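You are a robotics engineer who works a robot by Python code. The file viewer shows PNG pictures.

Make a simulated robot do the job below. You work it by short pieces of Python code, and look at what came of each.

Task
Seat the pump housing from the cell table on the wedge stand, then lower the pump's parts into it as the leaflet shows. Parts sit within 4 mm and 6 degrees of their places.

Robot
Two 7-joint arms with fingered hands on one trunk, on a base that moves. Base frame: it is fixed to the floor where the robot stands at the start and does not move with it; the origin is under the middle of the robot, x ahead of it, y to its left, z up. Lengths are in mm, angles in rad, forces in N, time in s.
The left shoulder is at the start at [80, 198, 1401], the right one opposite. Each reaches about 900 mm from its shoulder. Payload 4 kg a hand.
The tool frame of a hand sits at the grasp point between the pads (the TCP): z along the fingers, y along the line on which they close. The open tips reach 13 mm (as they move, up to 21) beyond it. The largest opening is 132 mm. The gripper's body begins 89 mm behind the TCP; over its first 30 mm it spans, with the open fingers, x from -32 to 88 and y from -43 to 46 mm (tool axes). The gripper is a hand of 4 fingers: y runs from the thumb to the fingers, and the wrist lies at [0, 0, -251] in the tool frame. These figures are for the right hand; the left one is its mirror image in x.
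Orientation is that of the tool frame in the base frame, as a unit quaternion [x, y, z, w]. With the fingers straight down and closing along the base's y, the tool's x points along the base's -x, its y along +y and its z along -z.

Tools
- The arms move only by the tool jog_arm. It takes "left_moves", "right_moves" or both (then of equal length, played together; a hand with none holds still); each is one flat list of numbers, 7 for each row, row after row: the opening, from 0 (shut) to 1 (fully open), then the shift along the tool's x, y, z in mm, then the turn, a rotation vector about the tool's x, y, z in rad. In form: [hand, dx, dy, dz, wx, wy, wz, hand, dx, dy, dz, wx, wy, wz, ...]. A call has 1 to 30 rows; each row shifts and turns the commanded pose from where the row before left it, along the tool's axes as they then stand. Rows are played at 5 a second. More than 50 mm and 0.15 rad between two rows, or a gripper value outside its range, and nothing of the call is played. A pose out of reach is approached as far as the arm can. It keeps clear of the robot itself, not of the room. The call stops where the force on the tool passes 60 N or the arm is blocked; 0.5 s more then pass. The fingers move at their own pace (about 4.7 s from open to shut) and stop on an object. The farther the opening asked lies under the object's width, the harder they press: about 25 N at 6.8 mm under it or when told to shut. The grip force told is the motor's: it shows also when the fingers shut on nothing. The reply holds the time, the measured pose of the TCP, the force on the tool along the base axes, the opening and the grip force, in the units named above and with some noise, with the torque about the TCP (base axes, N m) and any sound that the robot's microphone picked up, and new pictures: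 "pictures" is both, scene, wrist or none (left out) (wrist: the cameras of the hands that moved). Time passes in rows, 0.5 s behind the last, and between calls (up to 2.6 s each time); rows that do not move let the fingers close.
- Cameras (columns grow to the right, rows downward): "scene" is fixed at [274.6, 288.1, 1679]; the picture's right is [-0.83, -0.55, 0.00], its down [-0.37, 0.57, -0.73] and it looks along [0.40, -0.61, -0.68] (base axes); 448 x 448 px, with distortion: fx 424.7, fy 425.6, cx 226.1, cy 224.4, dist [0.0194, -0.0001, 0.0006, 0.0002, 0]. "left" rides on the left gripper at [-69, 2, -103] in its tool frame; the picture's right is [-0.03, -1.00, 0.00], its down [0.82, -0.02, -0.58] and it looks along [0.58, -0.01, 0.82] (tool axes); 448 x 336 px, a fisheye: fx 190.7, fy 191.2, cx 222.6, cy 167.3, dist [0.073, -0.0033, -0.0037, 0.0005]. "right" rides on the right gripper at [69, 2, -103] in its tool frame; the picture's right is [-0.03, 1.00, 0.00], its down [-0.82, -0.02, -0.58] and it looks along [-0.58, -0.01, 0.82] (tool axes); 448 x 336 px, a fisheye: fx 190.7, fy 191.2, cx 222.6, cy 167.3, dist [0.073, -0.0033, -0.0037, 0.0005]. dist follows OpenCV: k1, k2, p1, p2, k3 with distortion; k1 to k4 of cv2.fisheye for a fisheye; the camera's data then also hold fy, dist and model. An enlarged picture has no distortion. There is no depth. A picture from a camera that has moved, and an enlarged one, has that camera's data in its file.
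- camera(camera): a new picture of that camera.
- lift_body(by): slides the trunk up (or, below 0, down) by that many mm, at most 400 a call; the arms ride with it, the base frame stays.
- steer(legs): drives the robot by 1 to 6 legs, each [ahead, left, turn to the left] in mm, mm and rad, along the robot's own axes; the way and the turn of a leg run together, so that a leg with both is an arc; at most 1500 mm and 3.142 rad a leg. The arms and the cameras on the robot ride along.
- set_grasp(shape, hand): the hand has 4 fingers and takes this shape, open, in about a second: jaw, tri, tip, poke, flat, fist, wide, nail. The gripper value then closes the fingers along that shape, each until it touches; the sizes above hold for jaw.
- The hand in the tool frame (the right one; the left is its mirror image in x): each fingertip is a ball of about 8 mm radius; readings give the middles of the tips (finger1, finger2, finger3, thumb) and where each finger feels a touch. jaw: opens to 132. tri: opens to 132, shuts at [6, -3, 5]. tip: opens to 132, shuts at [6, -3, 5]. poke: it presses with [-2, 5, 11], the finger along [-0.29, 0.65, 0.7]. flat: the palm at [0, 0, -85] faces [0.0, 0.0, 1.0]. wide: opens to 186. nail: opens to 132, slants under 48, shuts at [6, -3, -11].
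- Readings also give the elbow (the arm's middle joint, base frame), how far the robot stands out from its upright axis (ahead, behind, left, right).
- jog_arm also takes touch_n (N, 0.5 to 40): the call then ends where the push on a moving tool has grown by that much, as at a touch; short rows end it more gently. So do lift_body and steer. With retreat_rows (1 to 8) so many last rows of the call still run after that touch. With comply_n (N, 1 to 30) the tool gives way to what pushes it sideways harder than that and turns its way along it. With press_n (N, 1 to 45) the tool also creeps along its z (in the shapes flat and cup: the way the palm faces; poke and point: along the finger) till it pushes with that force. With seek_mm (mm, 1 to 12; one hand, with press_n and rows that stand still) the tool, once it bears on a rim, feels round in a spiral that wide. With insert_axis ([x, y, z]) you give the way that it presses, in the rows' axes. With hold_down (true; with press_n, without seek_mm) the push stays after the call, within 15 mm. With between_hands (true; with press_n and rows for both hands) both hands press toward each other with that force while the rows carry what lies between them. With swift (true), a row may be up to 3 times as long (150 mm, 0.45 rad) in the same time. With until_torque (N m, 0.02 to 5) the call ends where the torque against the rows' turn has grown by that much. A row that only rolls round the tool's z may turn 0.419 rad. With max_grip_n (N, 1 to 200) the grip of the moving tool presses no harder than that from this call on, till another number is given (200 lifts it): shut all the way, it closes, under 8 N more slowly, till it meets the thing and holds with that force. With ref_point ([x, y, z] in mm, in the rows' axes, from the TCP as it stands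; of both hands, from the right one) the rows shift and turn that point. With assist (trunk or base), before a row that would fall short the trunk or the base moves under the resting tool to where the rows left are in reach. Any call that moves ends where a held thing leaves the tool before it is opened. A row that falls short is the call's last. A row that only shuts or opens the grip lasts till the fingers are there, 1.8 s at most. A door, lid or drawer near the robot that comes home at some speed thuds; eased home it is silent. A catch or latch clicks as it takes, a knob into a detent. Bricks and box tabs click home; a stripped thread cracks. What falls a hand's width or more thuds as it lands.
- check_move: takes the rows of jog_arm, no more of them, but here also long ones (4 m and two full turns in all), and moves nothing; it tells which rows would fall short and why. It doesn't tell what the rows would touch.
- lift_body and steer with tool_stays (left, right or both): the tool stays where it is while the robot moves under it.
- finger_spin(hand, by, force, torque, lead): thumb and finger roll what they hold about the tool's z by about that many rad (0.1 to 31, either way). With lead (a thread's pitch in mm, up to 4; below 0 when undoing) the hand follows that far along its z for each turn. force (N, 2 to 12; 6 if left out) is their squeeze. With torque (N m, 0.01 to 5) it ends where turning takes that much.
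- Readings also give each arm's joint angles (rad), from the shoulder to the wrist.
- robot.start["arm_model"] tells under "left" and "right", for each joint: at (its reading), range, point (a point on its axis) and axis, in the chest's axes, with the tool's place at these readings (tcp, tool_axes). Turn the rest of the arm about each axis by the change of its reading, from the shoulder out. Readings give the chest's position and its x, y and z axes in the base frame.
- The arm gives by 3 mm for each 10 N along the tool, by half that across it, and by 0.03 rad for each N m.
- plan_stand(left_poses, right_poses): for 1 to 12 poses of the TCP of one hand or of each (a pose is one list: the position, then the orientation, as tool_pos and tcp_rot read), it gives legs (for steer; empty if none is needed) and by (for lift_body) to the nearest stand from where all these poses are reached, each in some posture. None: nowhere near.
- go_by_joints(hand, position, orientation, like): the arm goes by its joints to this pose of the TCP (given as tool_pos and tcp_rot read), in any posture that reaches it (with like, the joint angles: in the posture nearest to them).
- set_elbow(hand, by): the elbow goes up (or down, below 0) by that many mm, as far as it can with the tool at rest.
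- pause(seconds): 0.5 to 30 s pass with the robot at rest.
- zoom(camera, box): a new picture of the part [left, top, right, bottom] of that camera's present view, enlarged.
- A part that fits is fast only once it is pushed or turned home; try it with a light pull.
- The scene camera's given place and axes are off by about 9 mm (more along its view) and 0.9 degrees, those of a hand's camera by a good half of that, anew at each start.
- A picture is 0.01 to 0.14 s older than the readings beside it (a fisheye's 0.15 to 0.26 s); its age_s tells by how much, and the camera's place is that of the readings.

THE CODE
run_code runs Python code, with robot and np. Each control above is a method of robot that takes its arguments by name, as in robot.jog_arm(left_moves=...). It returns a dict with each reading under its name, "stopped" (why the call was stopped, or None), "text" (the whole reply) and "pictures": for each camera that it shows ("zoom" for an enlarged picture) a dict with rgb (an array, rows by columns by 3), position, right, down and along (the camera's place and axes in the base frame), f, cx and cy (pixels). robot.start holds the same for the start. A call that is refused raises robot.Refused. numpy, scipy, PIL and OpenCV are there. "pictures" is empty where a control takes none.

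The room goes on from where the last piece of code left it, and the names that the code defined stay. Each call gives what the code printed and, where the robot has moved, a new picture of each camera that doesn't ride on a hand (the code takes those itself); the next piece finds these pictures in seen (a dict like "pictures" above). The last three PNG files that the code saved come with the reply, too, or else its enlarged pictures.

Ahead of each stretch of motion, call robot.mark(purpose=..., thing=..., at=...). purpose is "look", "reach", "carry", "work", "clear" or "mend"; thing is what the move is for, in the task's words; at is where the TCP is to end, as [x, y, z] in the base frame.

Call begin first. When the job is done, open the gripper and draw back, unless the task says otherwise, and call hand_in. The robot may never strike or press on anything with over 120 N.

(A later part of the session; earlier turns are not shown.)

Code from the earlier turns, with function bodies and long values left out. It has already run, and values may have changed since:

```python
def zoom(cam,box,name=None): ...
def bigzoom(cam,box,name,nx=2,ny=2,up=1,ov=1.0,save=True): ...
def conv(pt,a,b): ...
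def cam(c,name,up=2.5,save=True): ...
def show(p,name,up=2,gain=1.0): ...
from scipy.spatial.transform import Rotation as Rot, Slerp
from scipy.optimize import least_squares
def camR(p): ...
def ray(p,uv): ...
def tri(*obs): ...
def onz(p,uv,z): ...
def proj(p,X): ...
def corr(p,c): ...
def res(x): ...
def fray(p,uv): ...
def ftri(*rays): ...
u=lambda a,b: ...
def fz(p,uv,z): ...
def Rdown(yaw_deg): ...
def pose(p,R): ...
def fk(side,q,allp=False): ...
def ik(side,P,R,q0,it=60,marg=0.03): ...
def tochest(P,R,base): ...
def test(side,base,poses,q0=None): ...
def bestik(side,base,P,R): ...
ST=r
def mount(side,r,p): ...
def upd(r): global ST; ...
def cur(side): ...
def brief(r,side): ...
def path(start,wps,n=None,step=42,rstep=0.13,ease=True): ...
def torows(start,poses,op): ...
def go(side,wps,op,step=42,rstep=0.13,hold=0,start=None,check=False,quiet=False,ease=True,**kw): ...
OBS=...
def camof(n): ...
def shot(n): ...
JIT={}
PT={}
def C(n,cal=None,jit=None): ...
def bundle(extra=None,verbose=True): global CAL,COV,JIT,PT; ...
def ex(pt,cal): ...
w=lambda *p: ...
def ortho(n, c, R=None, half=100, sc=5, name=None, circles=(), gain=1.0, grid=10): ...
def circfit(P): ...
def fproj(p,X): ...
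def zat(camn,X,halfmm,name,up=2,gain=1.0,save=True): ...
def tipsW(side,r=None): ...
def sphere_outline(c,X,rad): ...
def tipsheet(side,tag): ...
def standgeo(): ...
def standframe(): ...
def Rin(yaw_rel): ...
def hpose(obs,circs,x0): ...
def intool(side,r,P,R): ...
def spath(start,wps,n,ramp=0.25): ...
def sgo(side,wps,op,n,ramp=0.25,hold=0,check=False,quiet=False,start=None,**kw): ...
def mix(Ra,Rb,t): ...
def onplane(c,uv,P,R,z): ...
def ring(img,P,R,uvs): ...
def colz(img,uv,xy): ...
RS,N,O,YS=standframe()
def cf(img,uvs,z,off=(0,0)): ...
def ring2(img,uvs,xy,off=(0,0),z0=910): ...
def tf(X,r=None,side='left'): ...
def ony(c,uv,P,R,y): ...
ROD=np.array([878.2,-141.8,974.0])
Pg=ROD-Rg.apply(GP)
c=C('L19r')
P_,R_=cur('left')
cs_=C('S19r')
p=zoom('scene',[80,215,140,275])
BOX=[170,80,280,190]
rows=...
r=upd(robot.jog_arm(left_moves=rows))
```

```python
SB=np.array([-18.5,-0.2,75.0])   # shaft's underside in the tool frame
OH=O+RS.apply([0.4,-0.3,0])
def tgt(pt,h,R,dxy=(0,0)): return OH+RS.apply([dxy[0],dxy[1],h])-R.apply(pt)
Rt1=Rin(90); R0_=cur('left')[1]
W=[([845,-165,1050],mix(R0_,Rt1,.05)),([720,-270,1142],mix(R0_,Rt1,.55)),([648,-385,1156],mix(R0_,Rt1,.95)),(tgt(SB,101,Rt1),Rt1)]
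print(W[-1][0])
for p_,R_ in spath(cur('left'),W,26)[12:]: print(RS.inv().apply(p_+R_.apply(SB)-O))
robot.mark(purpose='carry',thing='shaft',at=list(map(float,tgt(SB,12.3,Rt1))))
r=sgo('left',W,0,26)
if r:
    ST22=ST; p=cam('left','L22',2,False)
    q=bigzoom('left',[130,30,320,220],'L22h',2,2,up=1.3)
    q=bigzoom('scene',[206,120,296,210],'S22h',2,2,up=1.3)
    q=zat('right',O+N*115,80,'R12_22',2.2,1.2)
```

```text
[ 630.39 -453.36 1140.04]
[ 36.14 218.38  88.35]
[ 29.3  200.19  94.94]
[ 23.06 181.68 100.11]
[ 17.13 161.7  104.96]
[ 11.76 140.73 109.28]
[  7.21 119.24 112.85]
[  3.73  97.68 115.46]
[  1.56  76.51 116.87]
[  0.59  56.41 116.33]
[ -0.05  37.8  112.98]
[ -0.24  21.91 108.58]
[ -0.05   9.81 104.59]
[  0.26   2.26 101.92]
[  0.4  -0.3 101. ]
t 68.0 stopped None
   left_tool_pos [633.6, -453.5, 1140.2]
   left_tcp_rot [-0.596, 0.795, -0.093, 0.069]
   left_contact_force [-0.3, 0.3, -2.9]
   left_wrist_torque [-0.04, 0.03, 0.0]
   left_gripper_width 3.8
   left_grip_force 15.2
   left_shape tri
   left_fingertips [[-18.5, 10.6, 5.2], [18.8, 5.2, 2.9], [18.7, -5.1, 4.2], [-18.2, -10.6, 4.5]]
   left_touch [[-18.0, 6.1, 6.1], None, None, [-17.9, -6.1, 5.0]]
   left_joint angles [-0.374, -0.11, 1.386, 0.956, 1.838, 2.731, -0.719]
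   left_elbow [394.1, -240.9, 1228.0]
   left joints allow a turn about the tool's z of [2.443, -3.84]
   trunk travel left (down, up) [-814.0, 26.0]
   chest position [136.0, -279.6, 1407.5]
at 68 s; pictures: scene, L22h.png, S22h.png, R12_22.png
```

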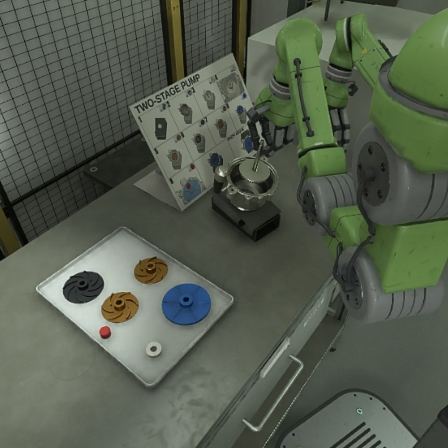

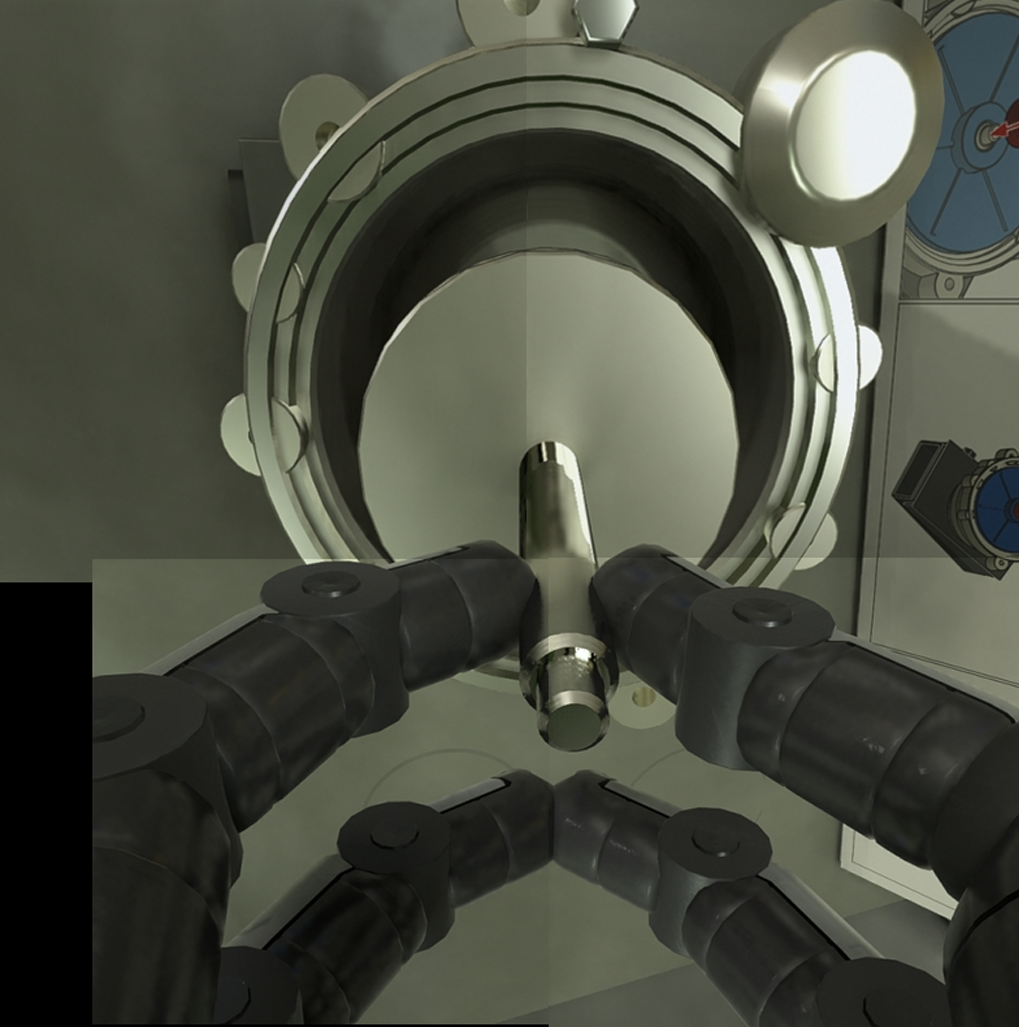

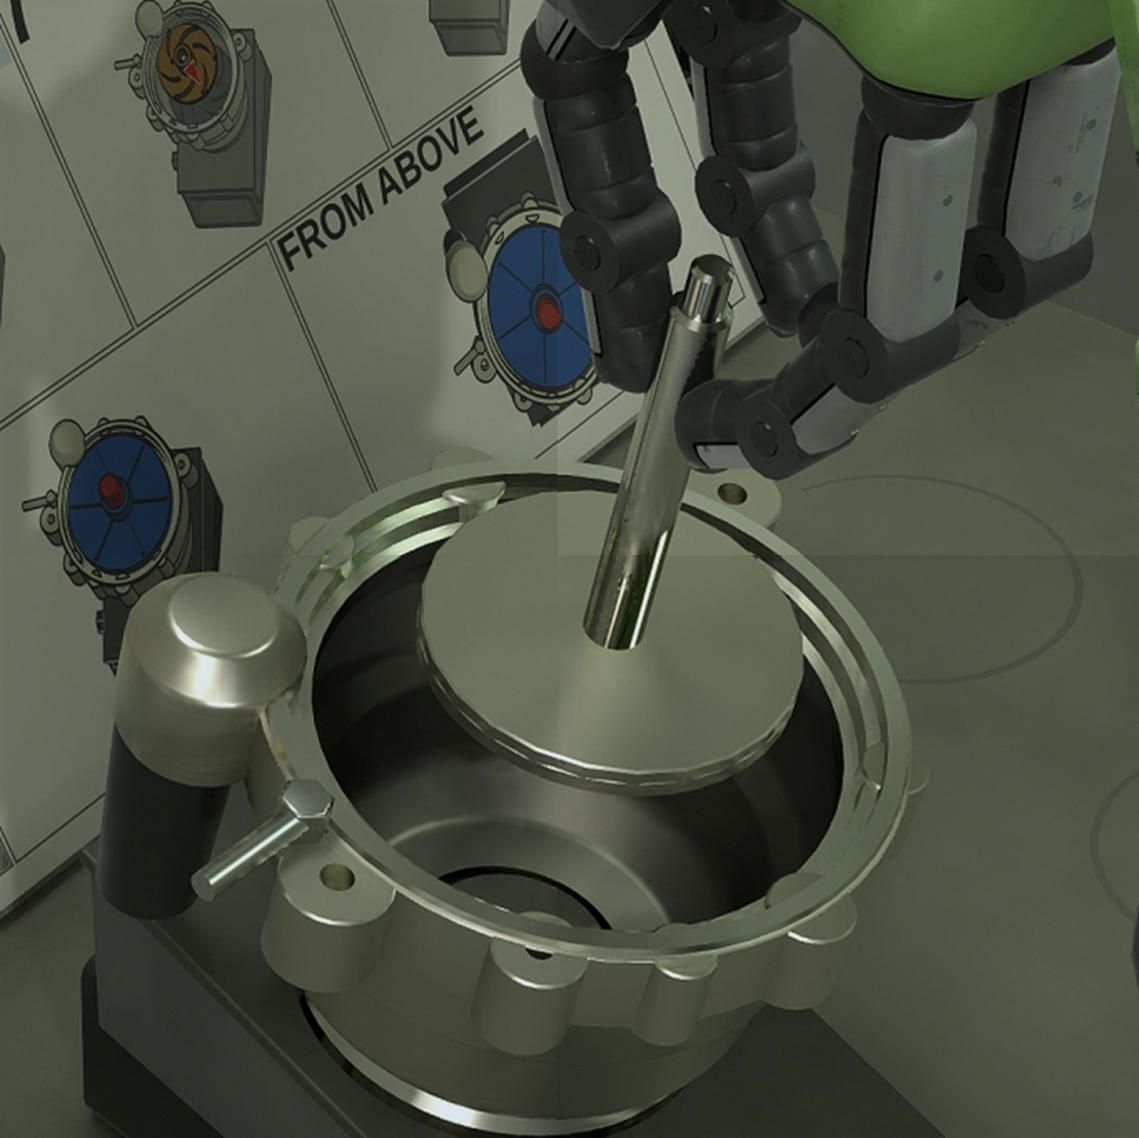

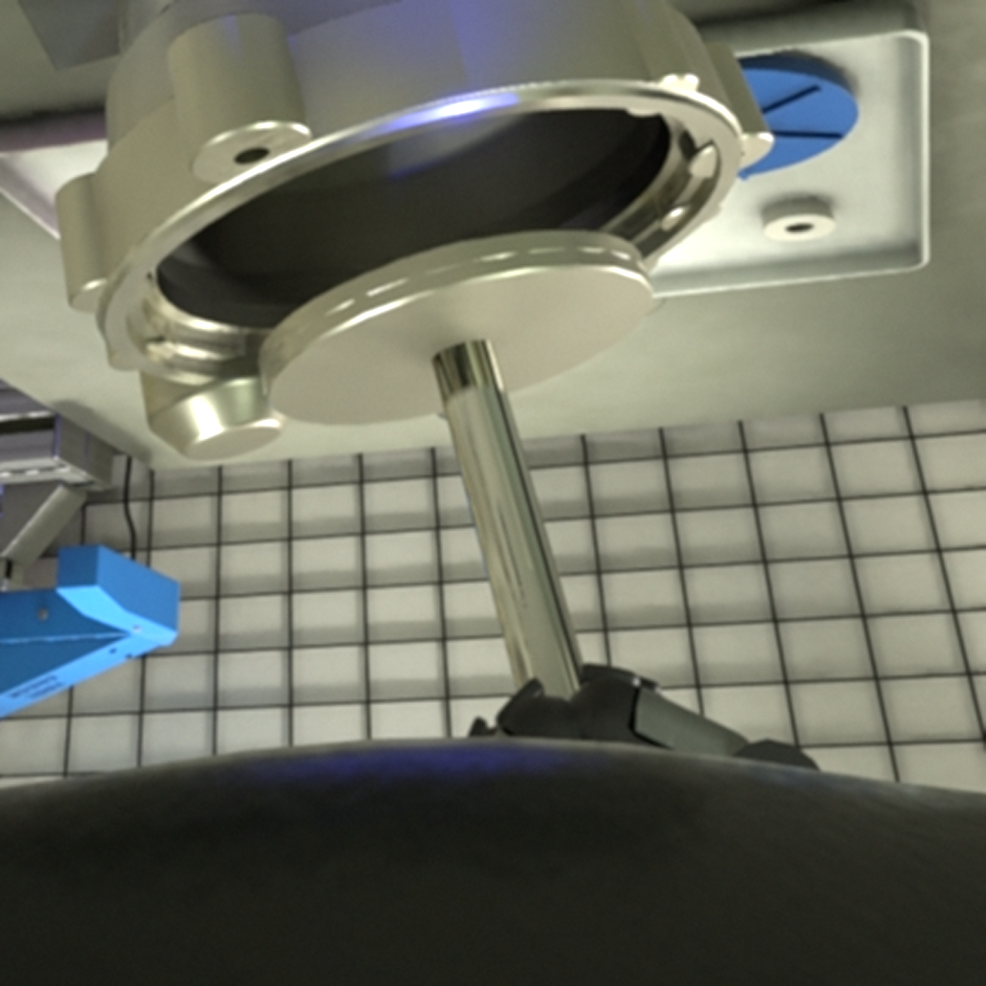

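```python
OBS['knob2'].append(('L22h',(853,125))); OBS['lugA2'].append(('L22h',(644,697))); OBS['FL'].append(('L22h',(239,139)))
OBS['sb22']=[('L22h',(549,470)),('S22h',(613,628)),('R12_22',(461,352))]; OBS['st22']=[('L22h',(574,727)),('S22h',(712,268))]
bundle(ex,False); RS,N,O,YS=standframe(); print(JIT['L22'][:3],JIT['L22'][3:]*57.3)
def hf(X): return RS.inv().apply(np.array(X)-O)
for n_ in('sb22','st22','knob2','lugA2','lugB2','FL'): print(n_,hf(PT[n_]),tf(PT[n_]),[float(np.linalg.norm(proj(C(i),PT[n_])-uv).round(1)) for i,uv in OBS[n_]])
c=C('L22h')
print('bore L',circfit([onplane(c,uv,O,RS,80.5) for uv in [(311,395),(550,128),(791,390),(372,213),(715,198),(345,530),(750,535)]]))
print('bore S',circfit([onplane(C('S12h'),uv,O,RS,80.5) for uv in [(313,330),(545,156),(843,400),(400,192),(750,223),(800,502)]]))
print('rim S',circfit([onplane(C('S12h'),uv,O,RS,88.3) for uv in [(520,88),(908,380),(620,583),(400,512),(780,160),(340,145),(820,533)]]))
print('disc',circfit([onplane(c,uv,O,RS,hf(PT['sb22'])[2]-1) for uv in [(358,450),(545,247),(740,450),(397,322),(690,315),(385,548),(708,552)]]))
```

```text
cost 45.37561194545634
scene [ 7.55  1.64 -8.61] [-1.05  0.62  0.51] sd [2.86 2.53 1.71] [0.14 0.15 0.1 ]
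right [-4.06  3.88  0.71] [0.03 0.57 0.19] sd [0.74 0.77 0.79] [0.1  0.11 0.1 ]
left [-2.7   1.15  3.39] [ 0.05 -0.06 -0.02] sd [0.84 0.8  0.7 ] [0.21 0.19 0.14]
[-0.14  0.34  0.48] [-0.03 -0.05  0.  ]
sb22 [  0.39  -1.86 107.04] [-16.29   3.2   68.36] [0.7, 2.1, 4.4]
st22 [  2.63  -2.57 199.5 ] [-15.49   0.7  -24.09] [0.9, 1.6]
knob2 [51.29 53.55 96.2 ] [-71.69 -47.7   79.29] [4.6, 1.8, 3.4]
lugA2 [ 27.39 -65.85  86.3 ] [ 47.69 -23.7   89.25] [0.6, 0.5, 0.1]
lugB2 [-5.94 71.1  86.63] [-89.29   9.54  88.68] [0.8, 1.0]
FL [-82.29  51.32   0.04] [-69.63  86.14 175.08] [1.0, 0.8, 2.3, 1.5, 1.5, 0.9, 1.5]
bore L (array([ 0.94, -0.86]), np.float64(53.437173847112156), np.float64(0.40532330040692677))
bore S (array([ 0.57, -0.84]), np.float64(53.415014767476166), np.float64(0.5678864391094002))
rim S (array([ 0.86, -0.46]), np.float64(65.02825671030699), np.float64(0.5765313857432385))
disc (array([ 0.34, -2.16]), np.float64(37.804125091080465), np.float64(0.19062961404985163))
at 68 s; pictures: none, as the robot has not moved
```

```python
def align(b,t,h,cxy=(0.6,-0.5)):
    # tool pose that puts point b (axis b->t) on the housing's axis at height h
    P_,R_=cur('left'); a=(t-b)/np.linalg.norm(t-b); dR=Rot.from_rotvec(np.cross(a,N))
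    return O+RS.apply([cxy[0],cxy[1],h])+dR.apply(P_-b),dR*R_
Pa,Ra=align(PT['sb22'],PT['st22'],20.3+7)
robot.mark(purpose='carry',thing='shaft',at=list(map(float,Pa-N*7)))
r=sgo('left',[(Pa,Ra)],0,10,0.35); ST23=ST; print(Pa)
q=bigzoom('left',[110,20,340,250],'L23h',2,2,up=1.3)
q=bigzoom('scene',[216,140,286,210],'S23h',2,2,up=1.1)
q=zat('right',O+N*85,75,'R12_23',2.2,1.2)
```

```text
t 70.3 stopped None
   left_tool_pos [648.3, -455.4, 1063.1]
   left_tcp_rot [-0.595, 0.794, -0.105, 0.072]
   left_contact_force [0.8, -0.6, -2.0]
   left_wrist_torque [-0.04, 0.04, 0.0]
   left_gripper_width 3.8
   left_grip_force 15.2
   left_shape tri
   left_fingertips [[-18.5, 10.6, 5.2], [18.8, 5.2, 2.9], [18.7, -5.1, 4.2], [-18.2, -10.6, 4.5]]
   left_touch [[-17.9, 5.3, 5.8], None, None, [-17.4, -6.1, 5.3]]
   left_joint angles [-0.354, -0.068, 1.021, 1.189, 2.068, 2.456, -0.497]
   left_elbow [389.9, -237.8, 1176.2]
   left joints allow a turn about the tool's z of [2.793, -3.84]
   trunk travel left (down, up) [-814.0, 26.0]
   chest position [136.1, -279.5, 1407.5]
[ 650.13 -456.37 1062.38]
at 70 s; pictures: scene, L23h.png, S23h.png, R12_23.png
```

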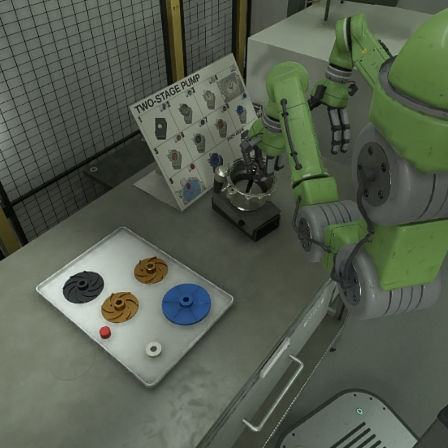

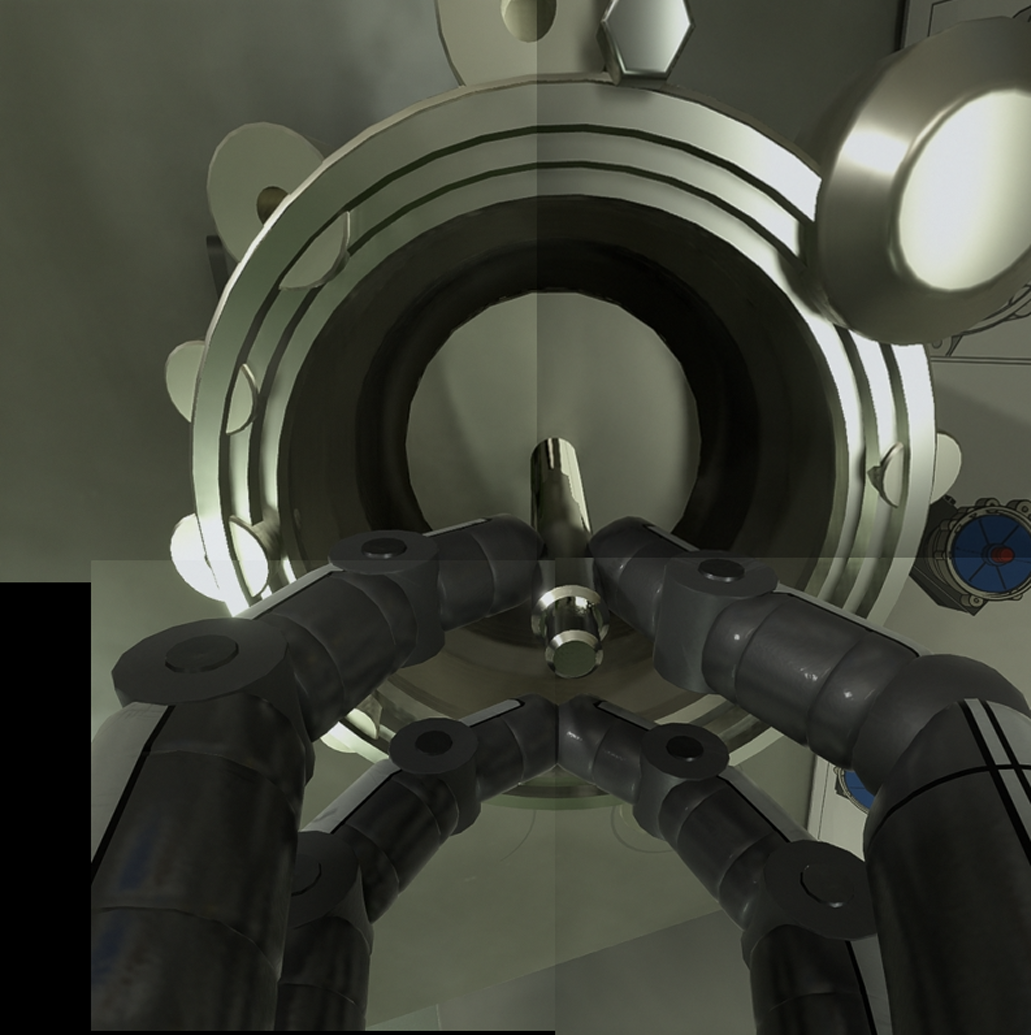

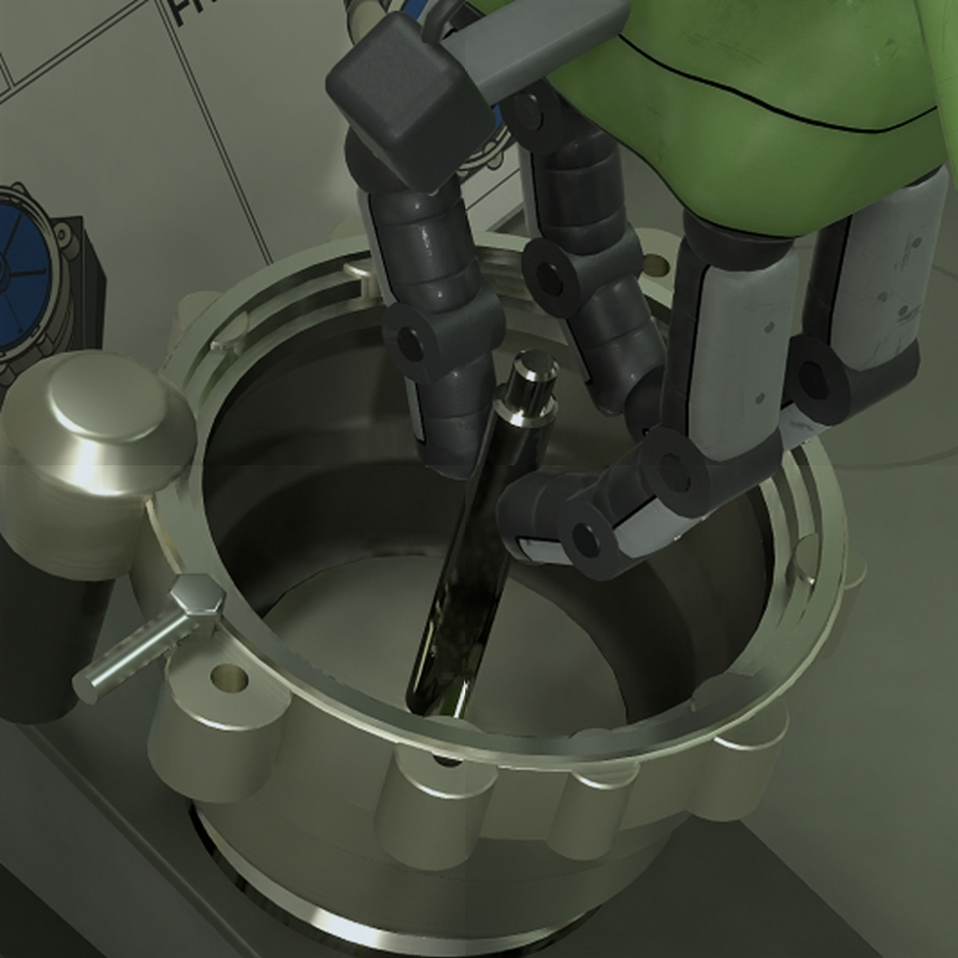

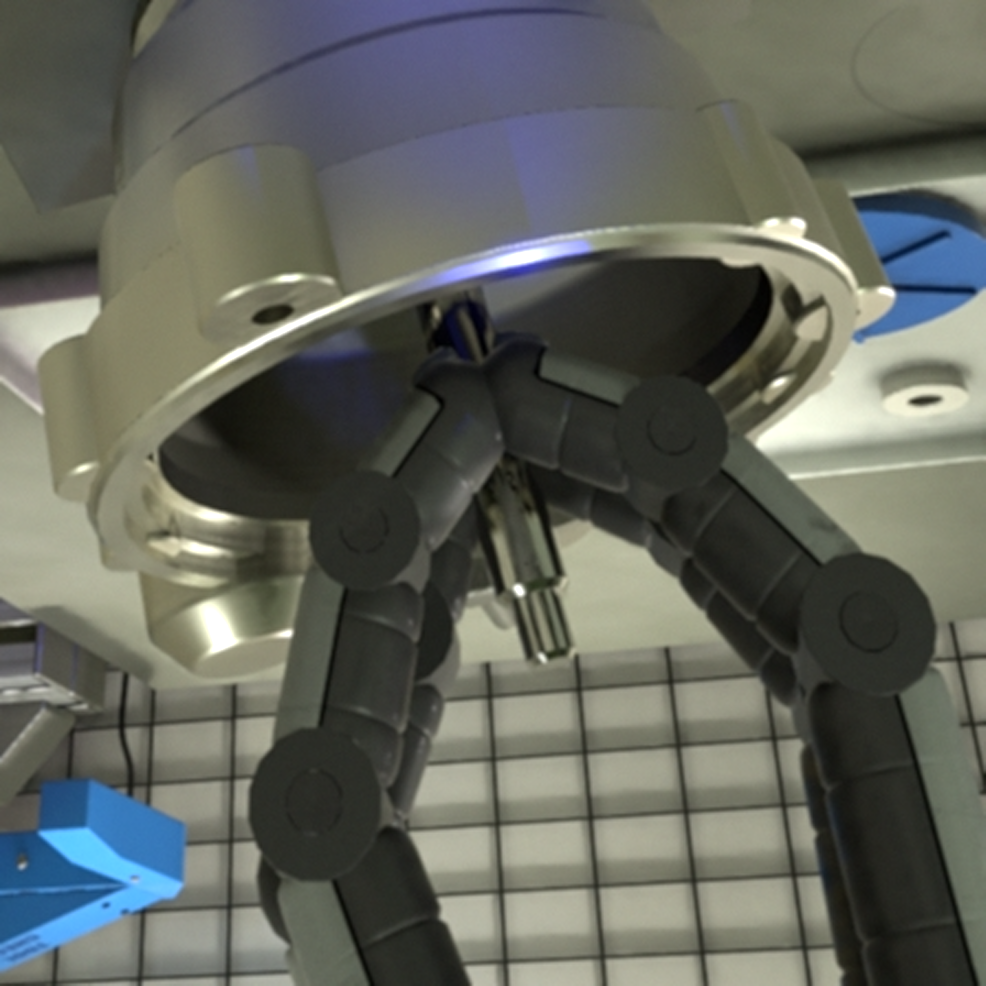

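```python
X,e=tri((C('S23h'),(535,365)),(C('R12_23'),(553,660)),(C('L23h'),(574,659))); print('top',hf(X),e); zt_=hf(X)[2]
X2,e=tri((C('S23h'),(535,365)),(C('R12_23'),(553,660))); print('top S+R',hf(X2),e)
c=C('L23h')
print('bore L',circfit([onplane(c,uv,O,RS,80.5) for uv in [(277,450),(560,195),(848,450),(350,292),(775,287),(450,218),(680,218)]]))
print('disc L',circfit([onplane(c,uv,O,RS,zt_-92.5) for uv in [(406,440),(555,292),(701,440),(440,343),(665,341),(425,520),(680,525)]]))
print('disc S',circfit([onplane(C('S23h'),uv,O,RS,zt_-92.5) for uv in [(262,620),(320,571),(410,554),(590,633),(626,710)]]))
P_,R_=cur('left')
def onx(c,uv,P,R,x):
    o,d=ray(c,uv); o=R.inv().apply(o-P); d=R.inv().apply(d); return o+d*(x-o[0])/d[0]
for uv in [(365,530),(671,431),(314,803),(868,623)]: print(onx(C('R12_23'),uv,P_,R_,27.5))
print('k3 r',np.linalg.norm(onx(C('R12_23'),(615,431),P_,R_,27)-onx(C('R12_23'),(727,431),P_,R_,27))/2)
```

```text
top [ -0.89   2.39 122.62] [0.51, 0.41, 0.42]
top S+R [ -0.77   1.88 122.68] [0.34, 0.34]
bore L (array([-0.61,  1.47]), np.float64(52.10271919122931), np.float64(0.13769232306594073))
disc L (array([-0.67,  1.12]), np.float64(36.90871892280976), np.float64(0.29422409088897333))
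disc S (array([-0.99,  1.38]), np.float64(37.069432791168445), np.float64(0.10691553138905568))
[ 27.5  -21.63 -12.47]
[ 27.5   23.62 -12.37]
[ 27.5  -37.02 -42.52]
[ 27.5   38.81 -42.92]
k3 r 7.821151833887425
at 70 s; pictures: none, as the robot has not moved
```

```python
def register(img,pts=(),circs=(),sp=1.5,sr=0.003):
    c0=C(img)
    def res(x):
        c=corr(c0,x); r=[]
        for X,uv in pts: r+=list((proj(c,PT[X] if isinstance(X,str) else X)-uv)/1.5)
        for (cxy,z,rad),uvs in circs:
            r+=[(np.linalg.norm(onplane(c,uv,O,RS,z)[:2]-cxy)-rad)/0.25 for uv in uvs]
        return r+list(x[:3]/sp)+list(x[3:]/sr)
    s=least_squares(res,np.zeros(6),x_scale='jac'); print(img,'reg',s.x[:3],s.x[3:]*57.3,round(s.cost,1)); return corr(c0,s.x)
print('lugB in scene',proj(C('S23h'),PT['lugB2']),(229,678),'knob',proj(C('S23h'),PT['knob2']),(106,395))
BORE=((0.7,-0.7),80.5,53.45)
cR=register('R12_23',[('lugA2',(272,315)),('washer',(926,401)),('BL',(38,212)),('knob2',(246,654))])
cL=register('L23h',[('lugB2',(529,10))],[(BORE,[(277,450),(560,195),(848,450),(350,292),(775,287),(450,218),(680,218)])])
X2,e=tri((C('S23h'),(535,365)),(cR,(553,660))); print('top S+R',hf(X2),e)
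X,e=tri((C('S23h'),(535,365)),(cL,(574,659))); print('top S+L',hf(X),e); zt_=(hf(X)[2]+hf(X2)[2])/2
print('disc L',circfit([onplane(cL,uv,O,RS,zt_-92.5) for uv in [(406,440),(555,292),(701,440),(440,343),(665,341),(425,520),(680,525)]]))
print('disc S',circfit([onplane(C('S23h'),uv,O,RS,zt_-92.5) for uv in [(262,620),(320,571),(410,554),(590,633),(626,710)]]))
```

```text
lugB in scene [228.11 676.69] (229, 678) knob [104.44 397.48] (106, 395)
R12_23 reg [-0.96  0.47  0.85] [-0.01 -0.04 -0.21] 4.5
L23h reg [ 1.43  2.18 -2.04] [-0.02 -0.11  0.12] 10.6
top S+R [ -0.3    1.59 122.41] [0.61, 0.61]
top S+L [  0.85  -1.34 119.29] [0.38, 0.38]
disc L (array([ 0.69, -0.89]), np.float64(37.95957281300614), np.float64(0.30201291078475906))
disc S (array([-0.06,  0.08]), np.float64(37.15098290639512), np.float64(0.10715073795273498))
at 70 s; pictures: none, as the robot has not moved
```

```python
st=cur('left'); dl=RS.apply([0.7,-0.9,0])
ps=[(st[0]+dl*min(1,d/4)-N*d,st[1]) for d in [2,4,5.5,7,8,9,10,11]]
robot.mark(purpose='carry',thing='shaft',at=list(map(float,st[0]+dl-N*9)))
r=upd(robot.jog_arm(left_moves=torows(st,ps,0),touch_n=3.5)); brief(r,'left'); print(RS.inv().apply(cur('left')[0]-st[0])); ST24=ST
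q=bigzoom('left',[110,20,340,250],'L24h',2,2,up=1.3)
q=bigzoom('scene',[216,140,286,210],'S24h',2,2,up=1.1)
q=zat('right',O+N*85,75,'R12_24',2.2,1.2)
```

```text
t 72.2 stopped None
   left_tool_pos [652.0, -456.7, 1051.6]
   left_tcp_rot [-0.594, 0.794, -0.105, 0.072]
   left_contact_force [-0.8, 0.4, -1.4]
   left_wrist_torque [-0.01, 0.05, 0.0]
   left_gripper_width 3.8
   left_grip_force 15.3
   left_shape tri
   left_fingertips [[-18.5, 10.6, 5.2], [18.8, 5.2, 2.9], [18.7, -5.1, 4.2], [-18.2, -10.6, 4.5]]
   left_touch [[-17.6, 5.6, 6.0], None, None, [-18.7, -6.3, 5.1]]
   left_joint angles [-0.351, -0.052, 0.977, 1.196, 2.101, 2.412, -0.468]
   left_elbow [393.2, -237.7, 1168.6]
   left joints allow a turn about the tool's z of [2.793, -3.84]
   trunk travel left (down, up) [-818.0, 22.0]
   chest position [135.9, -279.5, 1407.6]
[  1.2   -0.21 -12.09]
at 72 s; pictures: scene, L24h.png, S24h.png, R12_24.png
```

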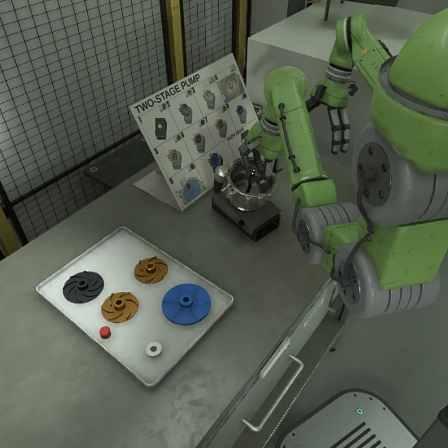

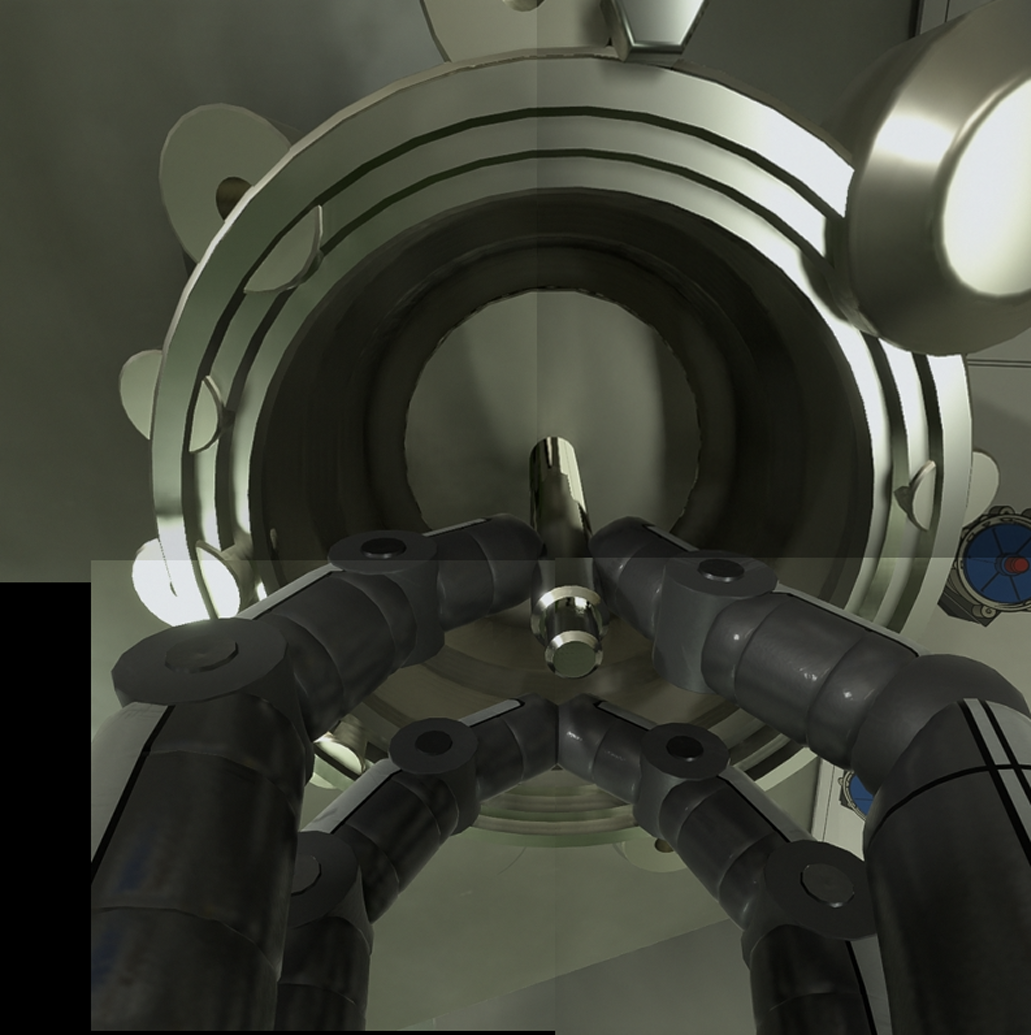

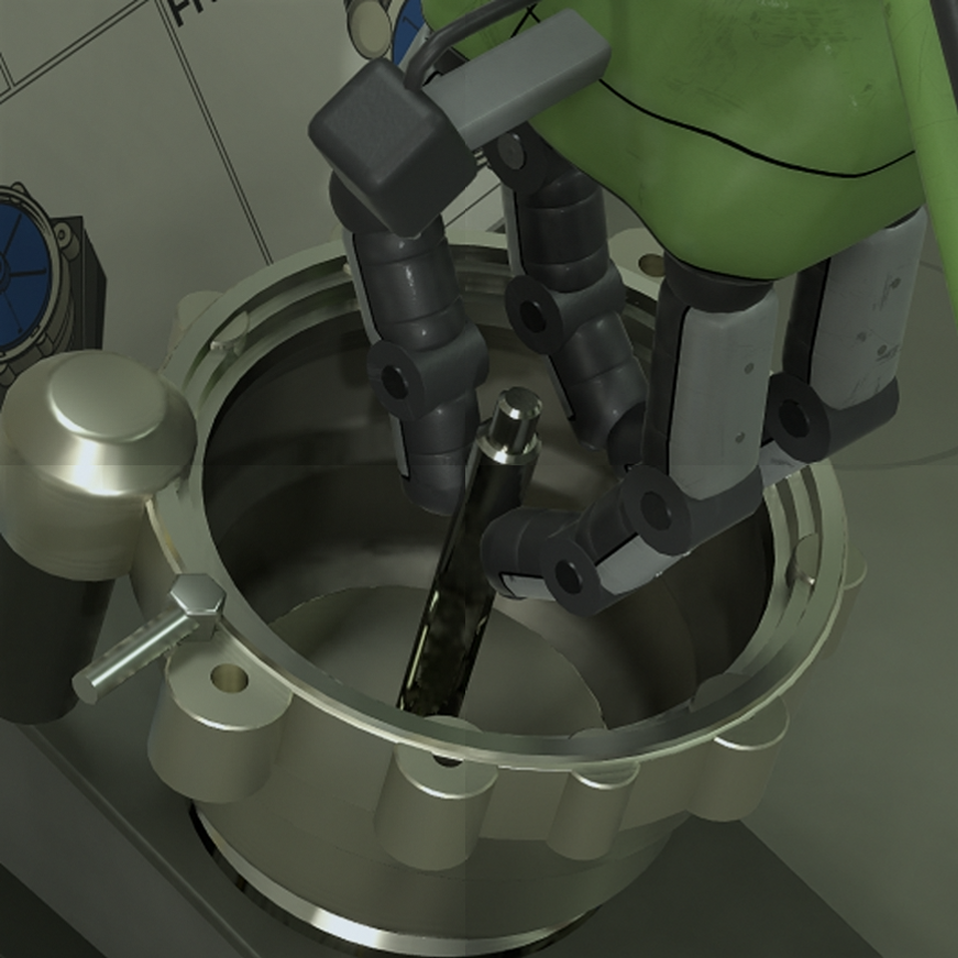

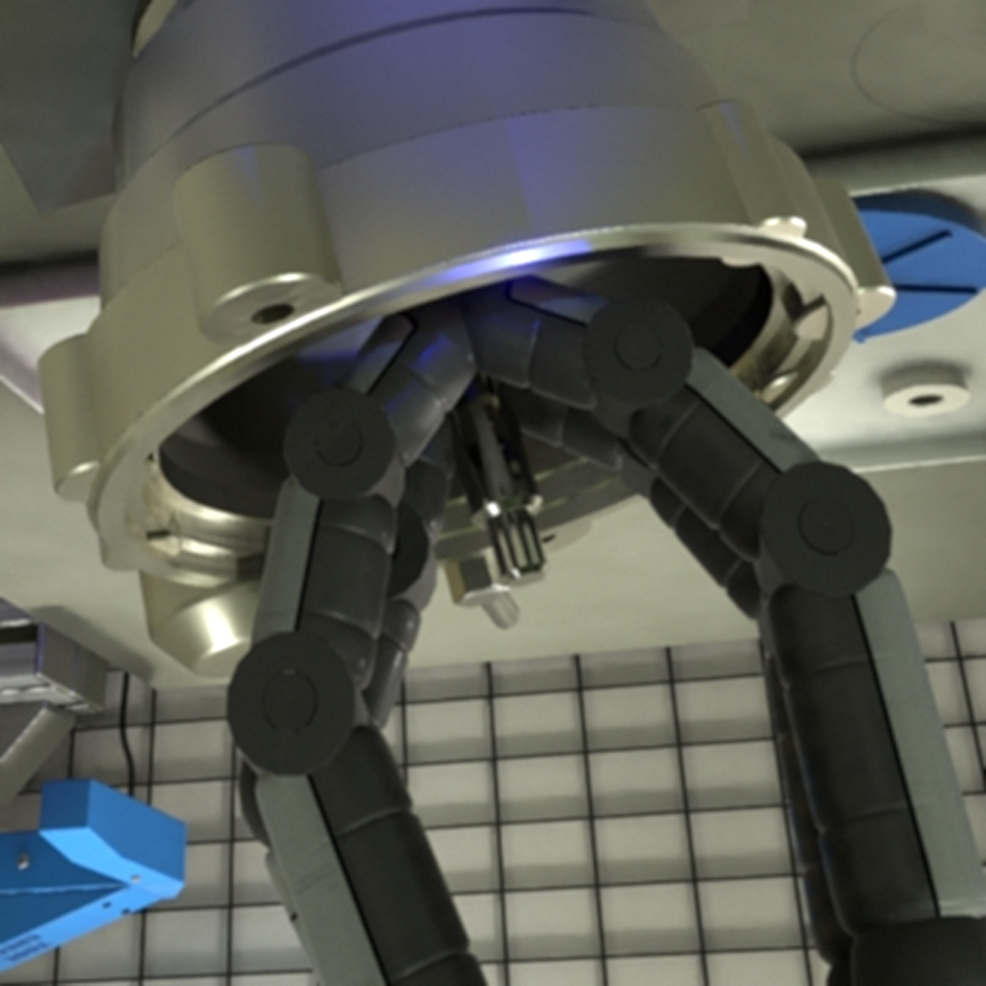

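```python
def fixR(img):
    # the parked right camera stands still: use its one well-fitted pose
    c=C(img); c0=C('R12h')
    for k in('position','right','down','along'): c[k]=c0[k]
    return c
cR=register('R12_24',[('lugA2',(272,315)),('washer',(926,401)),('BL',(38,212)),('knob2',(246,654))])
X2,e=tri((C('S24h'),(519,402)),(cR,(523,576))); print('top S+R',hf(X2),e)
for z in (110,111.5,112.8): print(z,onplane(C('S24h'),(519,402),O,RS,z),circfit([onplane(C('S24h'),uv,O,RS,z-92.5) for uv in [(262,634),(310,601),(395,586),(570,660),(606,725)]]))
robot.mark(purpose='work',thing='shaft',at=list(map(float,cur('left')[0])))
r=upd(robot.jog_arm(left_moves=[0,0,0,1.5,0,0,0]+[0,0,0,0,0,0,0]*3)); brief(r,'left')
q=bigzoom('scene',[216,140,286,210],'S25h',2,2,up=1.1)
q=zat('right',O+N*85,75,'R12_25',2.2,1.2)
```

```text
R12_24 reg [-1.    0.49  0.86] [-0.01 -0.02 -0.21] 4.6
top S+R [  1.09   0.36 110.25] [0.05, 0.05]
110 [  1.18   0.17 110.  ] (array([1.34, 0.02]), np.float64(37.21995842186722), np.float64(0.12506497442375156))
111.5 [  0.3   1.4 111.5] (array([0.56, 1.11]), np.float64(37.15147051554995), np.float64(0.1248348441759975))
112.8 [ -0.46   2.46 112.8 ] (array([-0.12,  2.05]), np.float64(37.09211433007507), np.float64(0.12463539796132901))
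t 73.1 stopped None
   left_tool_pos [652.0, -456.8, 1051.2]
   left_tcp_rot [-0.594, 0.794, -0.105, 0.073]
   left_contact_force [-1.1, 0.0, 1.6]
   left_mean force [-1.19, 0.11, 0.41]
   left_wrist_torque [0.04, 0.04, 0.04]
   left_gripper_width 3.8
   left_grip_force 15.4
   left_shape tri
   left_fingertips [[-18.5, 10.6, 5.2], [18.8, 5.2, 2.9], [18.7, -5.1, 4.2], [-18.2, -10.6, 4.5]]
   left_touch [[-18.1, 6.4, 6.2], None, None, [-18.8, -6.1, 5.6]]
   left_joint angles [-0.351, -0.051, 0.974, 1.194, 2.101, 2.41, -0.466]
   left_elbow [393.2, -237.7, 1168.6]
   left joints allow a turn about the tool's z of [2.793, -3.84]
   trunk travel left (down, up) [-818.0, 22.0]
   chest position [133.4, -279.3, 1409.7]
at 73 s; pictures: scene, S25h.png, R12_25.png
```

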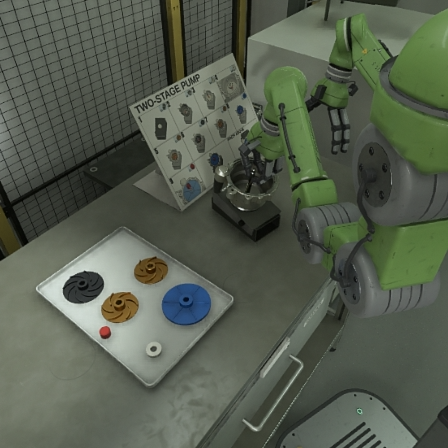

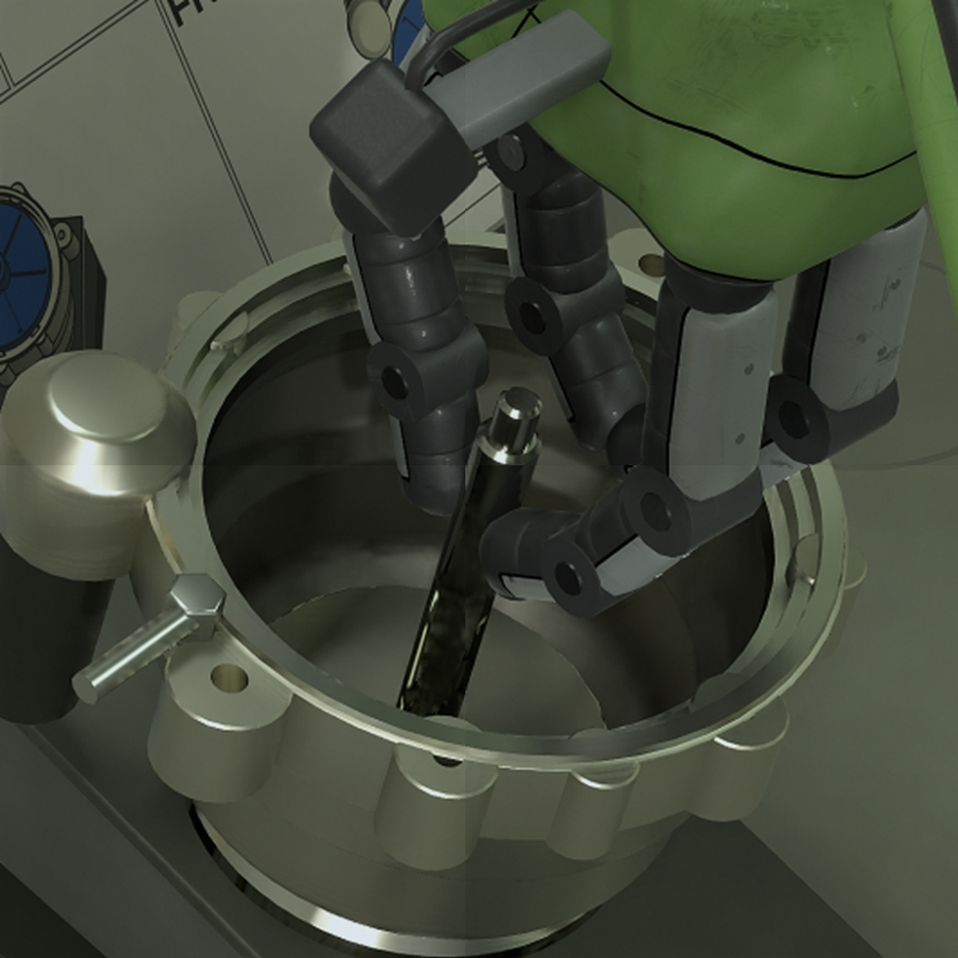

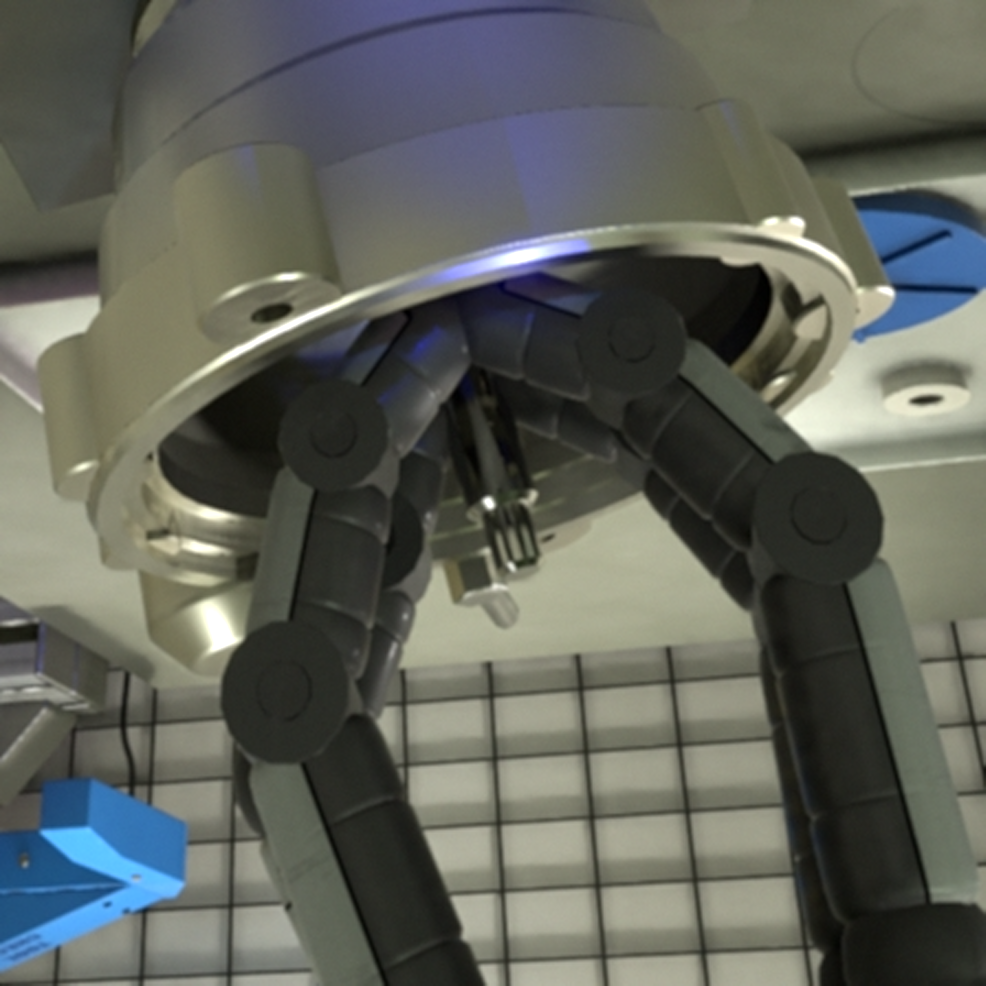

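```python
st=cur('left'); Rw=Rdown(70); PW=np.array([626.0,-6.1,0])
robot.mark(purpose='clear',thing='shaft',at=list(map(float,st[0]+N*48)))
rows=[0.16,0,0,-0.5,0,0,0]+[0.16,0,0,0,0,0,0]*3+torows(st,spath(st,[(st[0]+N*48,st[1])],5,0.35),0.16)
r=upd(robot.jog_arm(left_moves=rows)); print(r['stopped'],r['left_contact_force'],r['left_gripper_width'])
if not r['stopped']:
    robot.mark(purpose='reach',thing='washer',at=[626,-6,917])
    r=sgo('left',[([635,-330,1098],mix(st[1],Rw,.3)),([627,-90,1010],mix(st[1],Rw,.9)),(PW+[0,0,940],Rw)],0.25,18,0.25,hold=2); ST26=ST
    q=zat('left',PT['washer']+[0,0,10],45,'L26w',2,1.2)
    q=bigzoom('scene',[216,140,286,210],'S26h',2,2,up=1.1)
    q=zat('right',O+N*85,75,'R12_26',2.2,1.2)
```

```text
None [0.4, 0.2, -0.5] 21.1
t 81.4 stopped None
   left_tool_pos [629.2, -3.5, 938.5]
   left_tcp_rot [-0.573, 0.82, 0.002, -0.001]
   left_contact_force [-0.2, 1.0, -0.4]
   left_mean force [0.0, -0.17, -0.23]
   left_wrist_torque [0.0, -0.03, 0.02]
   left_gripper_width 32.7
   left_grip_force 0.1
   left_shape tri
   left_fingertips [[-18.1, 24.3, 5.7], [17.2, 24.1, 4.6], [18.1, -24.2, 4.9], [-19.0, -23.5, 4.6]]
   left_joint angles [0.803, -0.487, 1.194, 1.1, 2.316, 2.272, -1.541]
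   left_elbow [343.9, -113.9, 1154.8]
   left joints allow a turn about the tool's z of [1.571, -4.887]
   trunk travel left (down, up) [-810.0, 30.0]
   chest position [135.4, -278.7, 1408.9]
at 81 s; pictures: scene, L26w.png, S26h.png, R12_26.png
```

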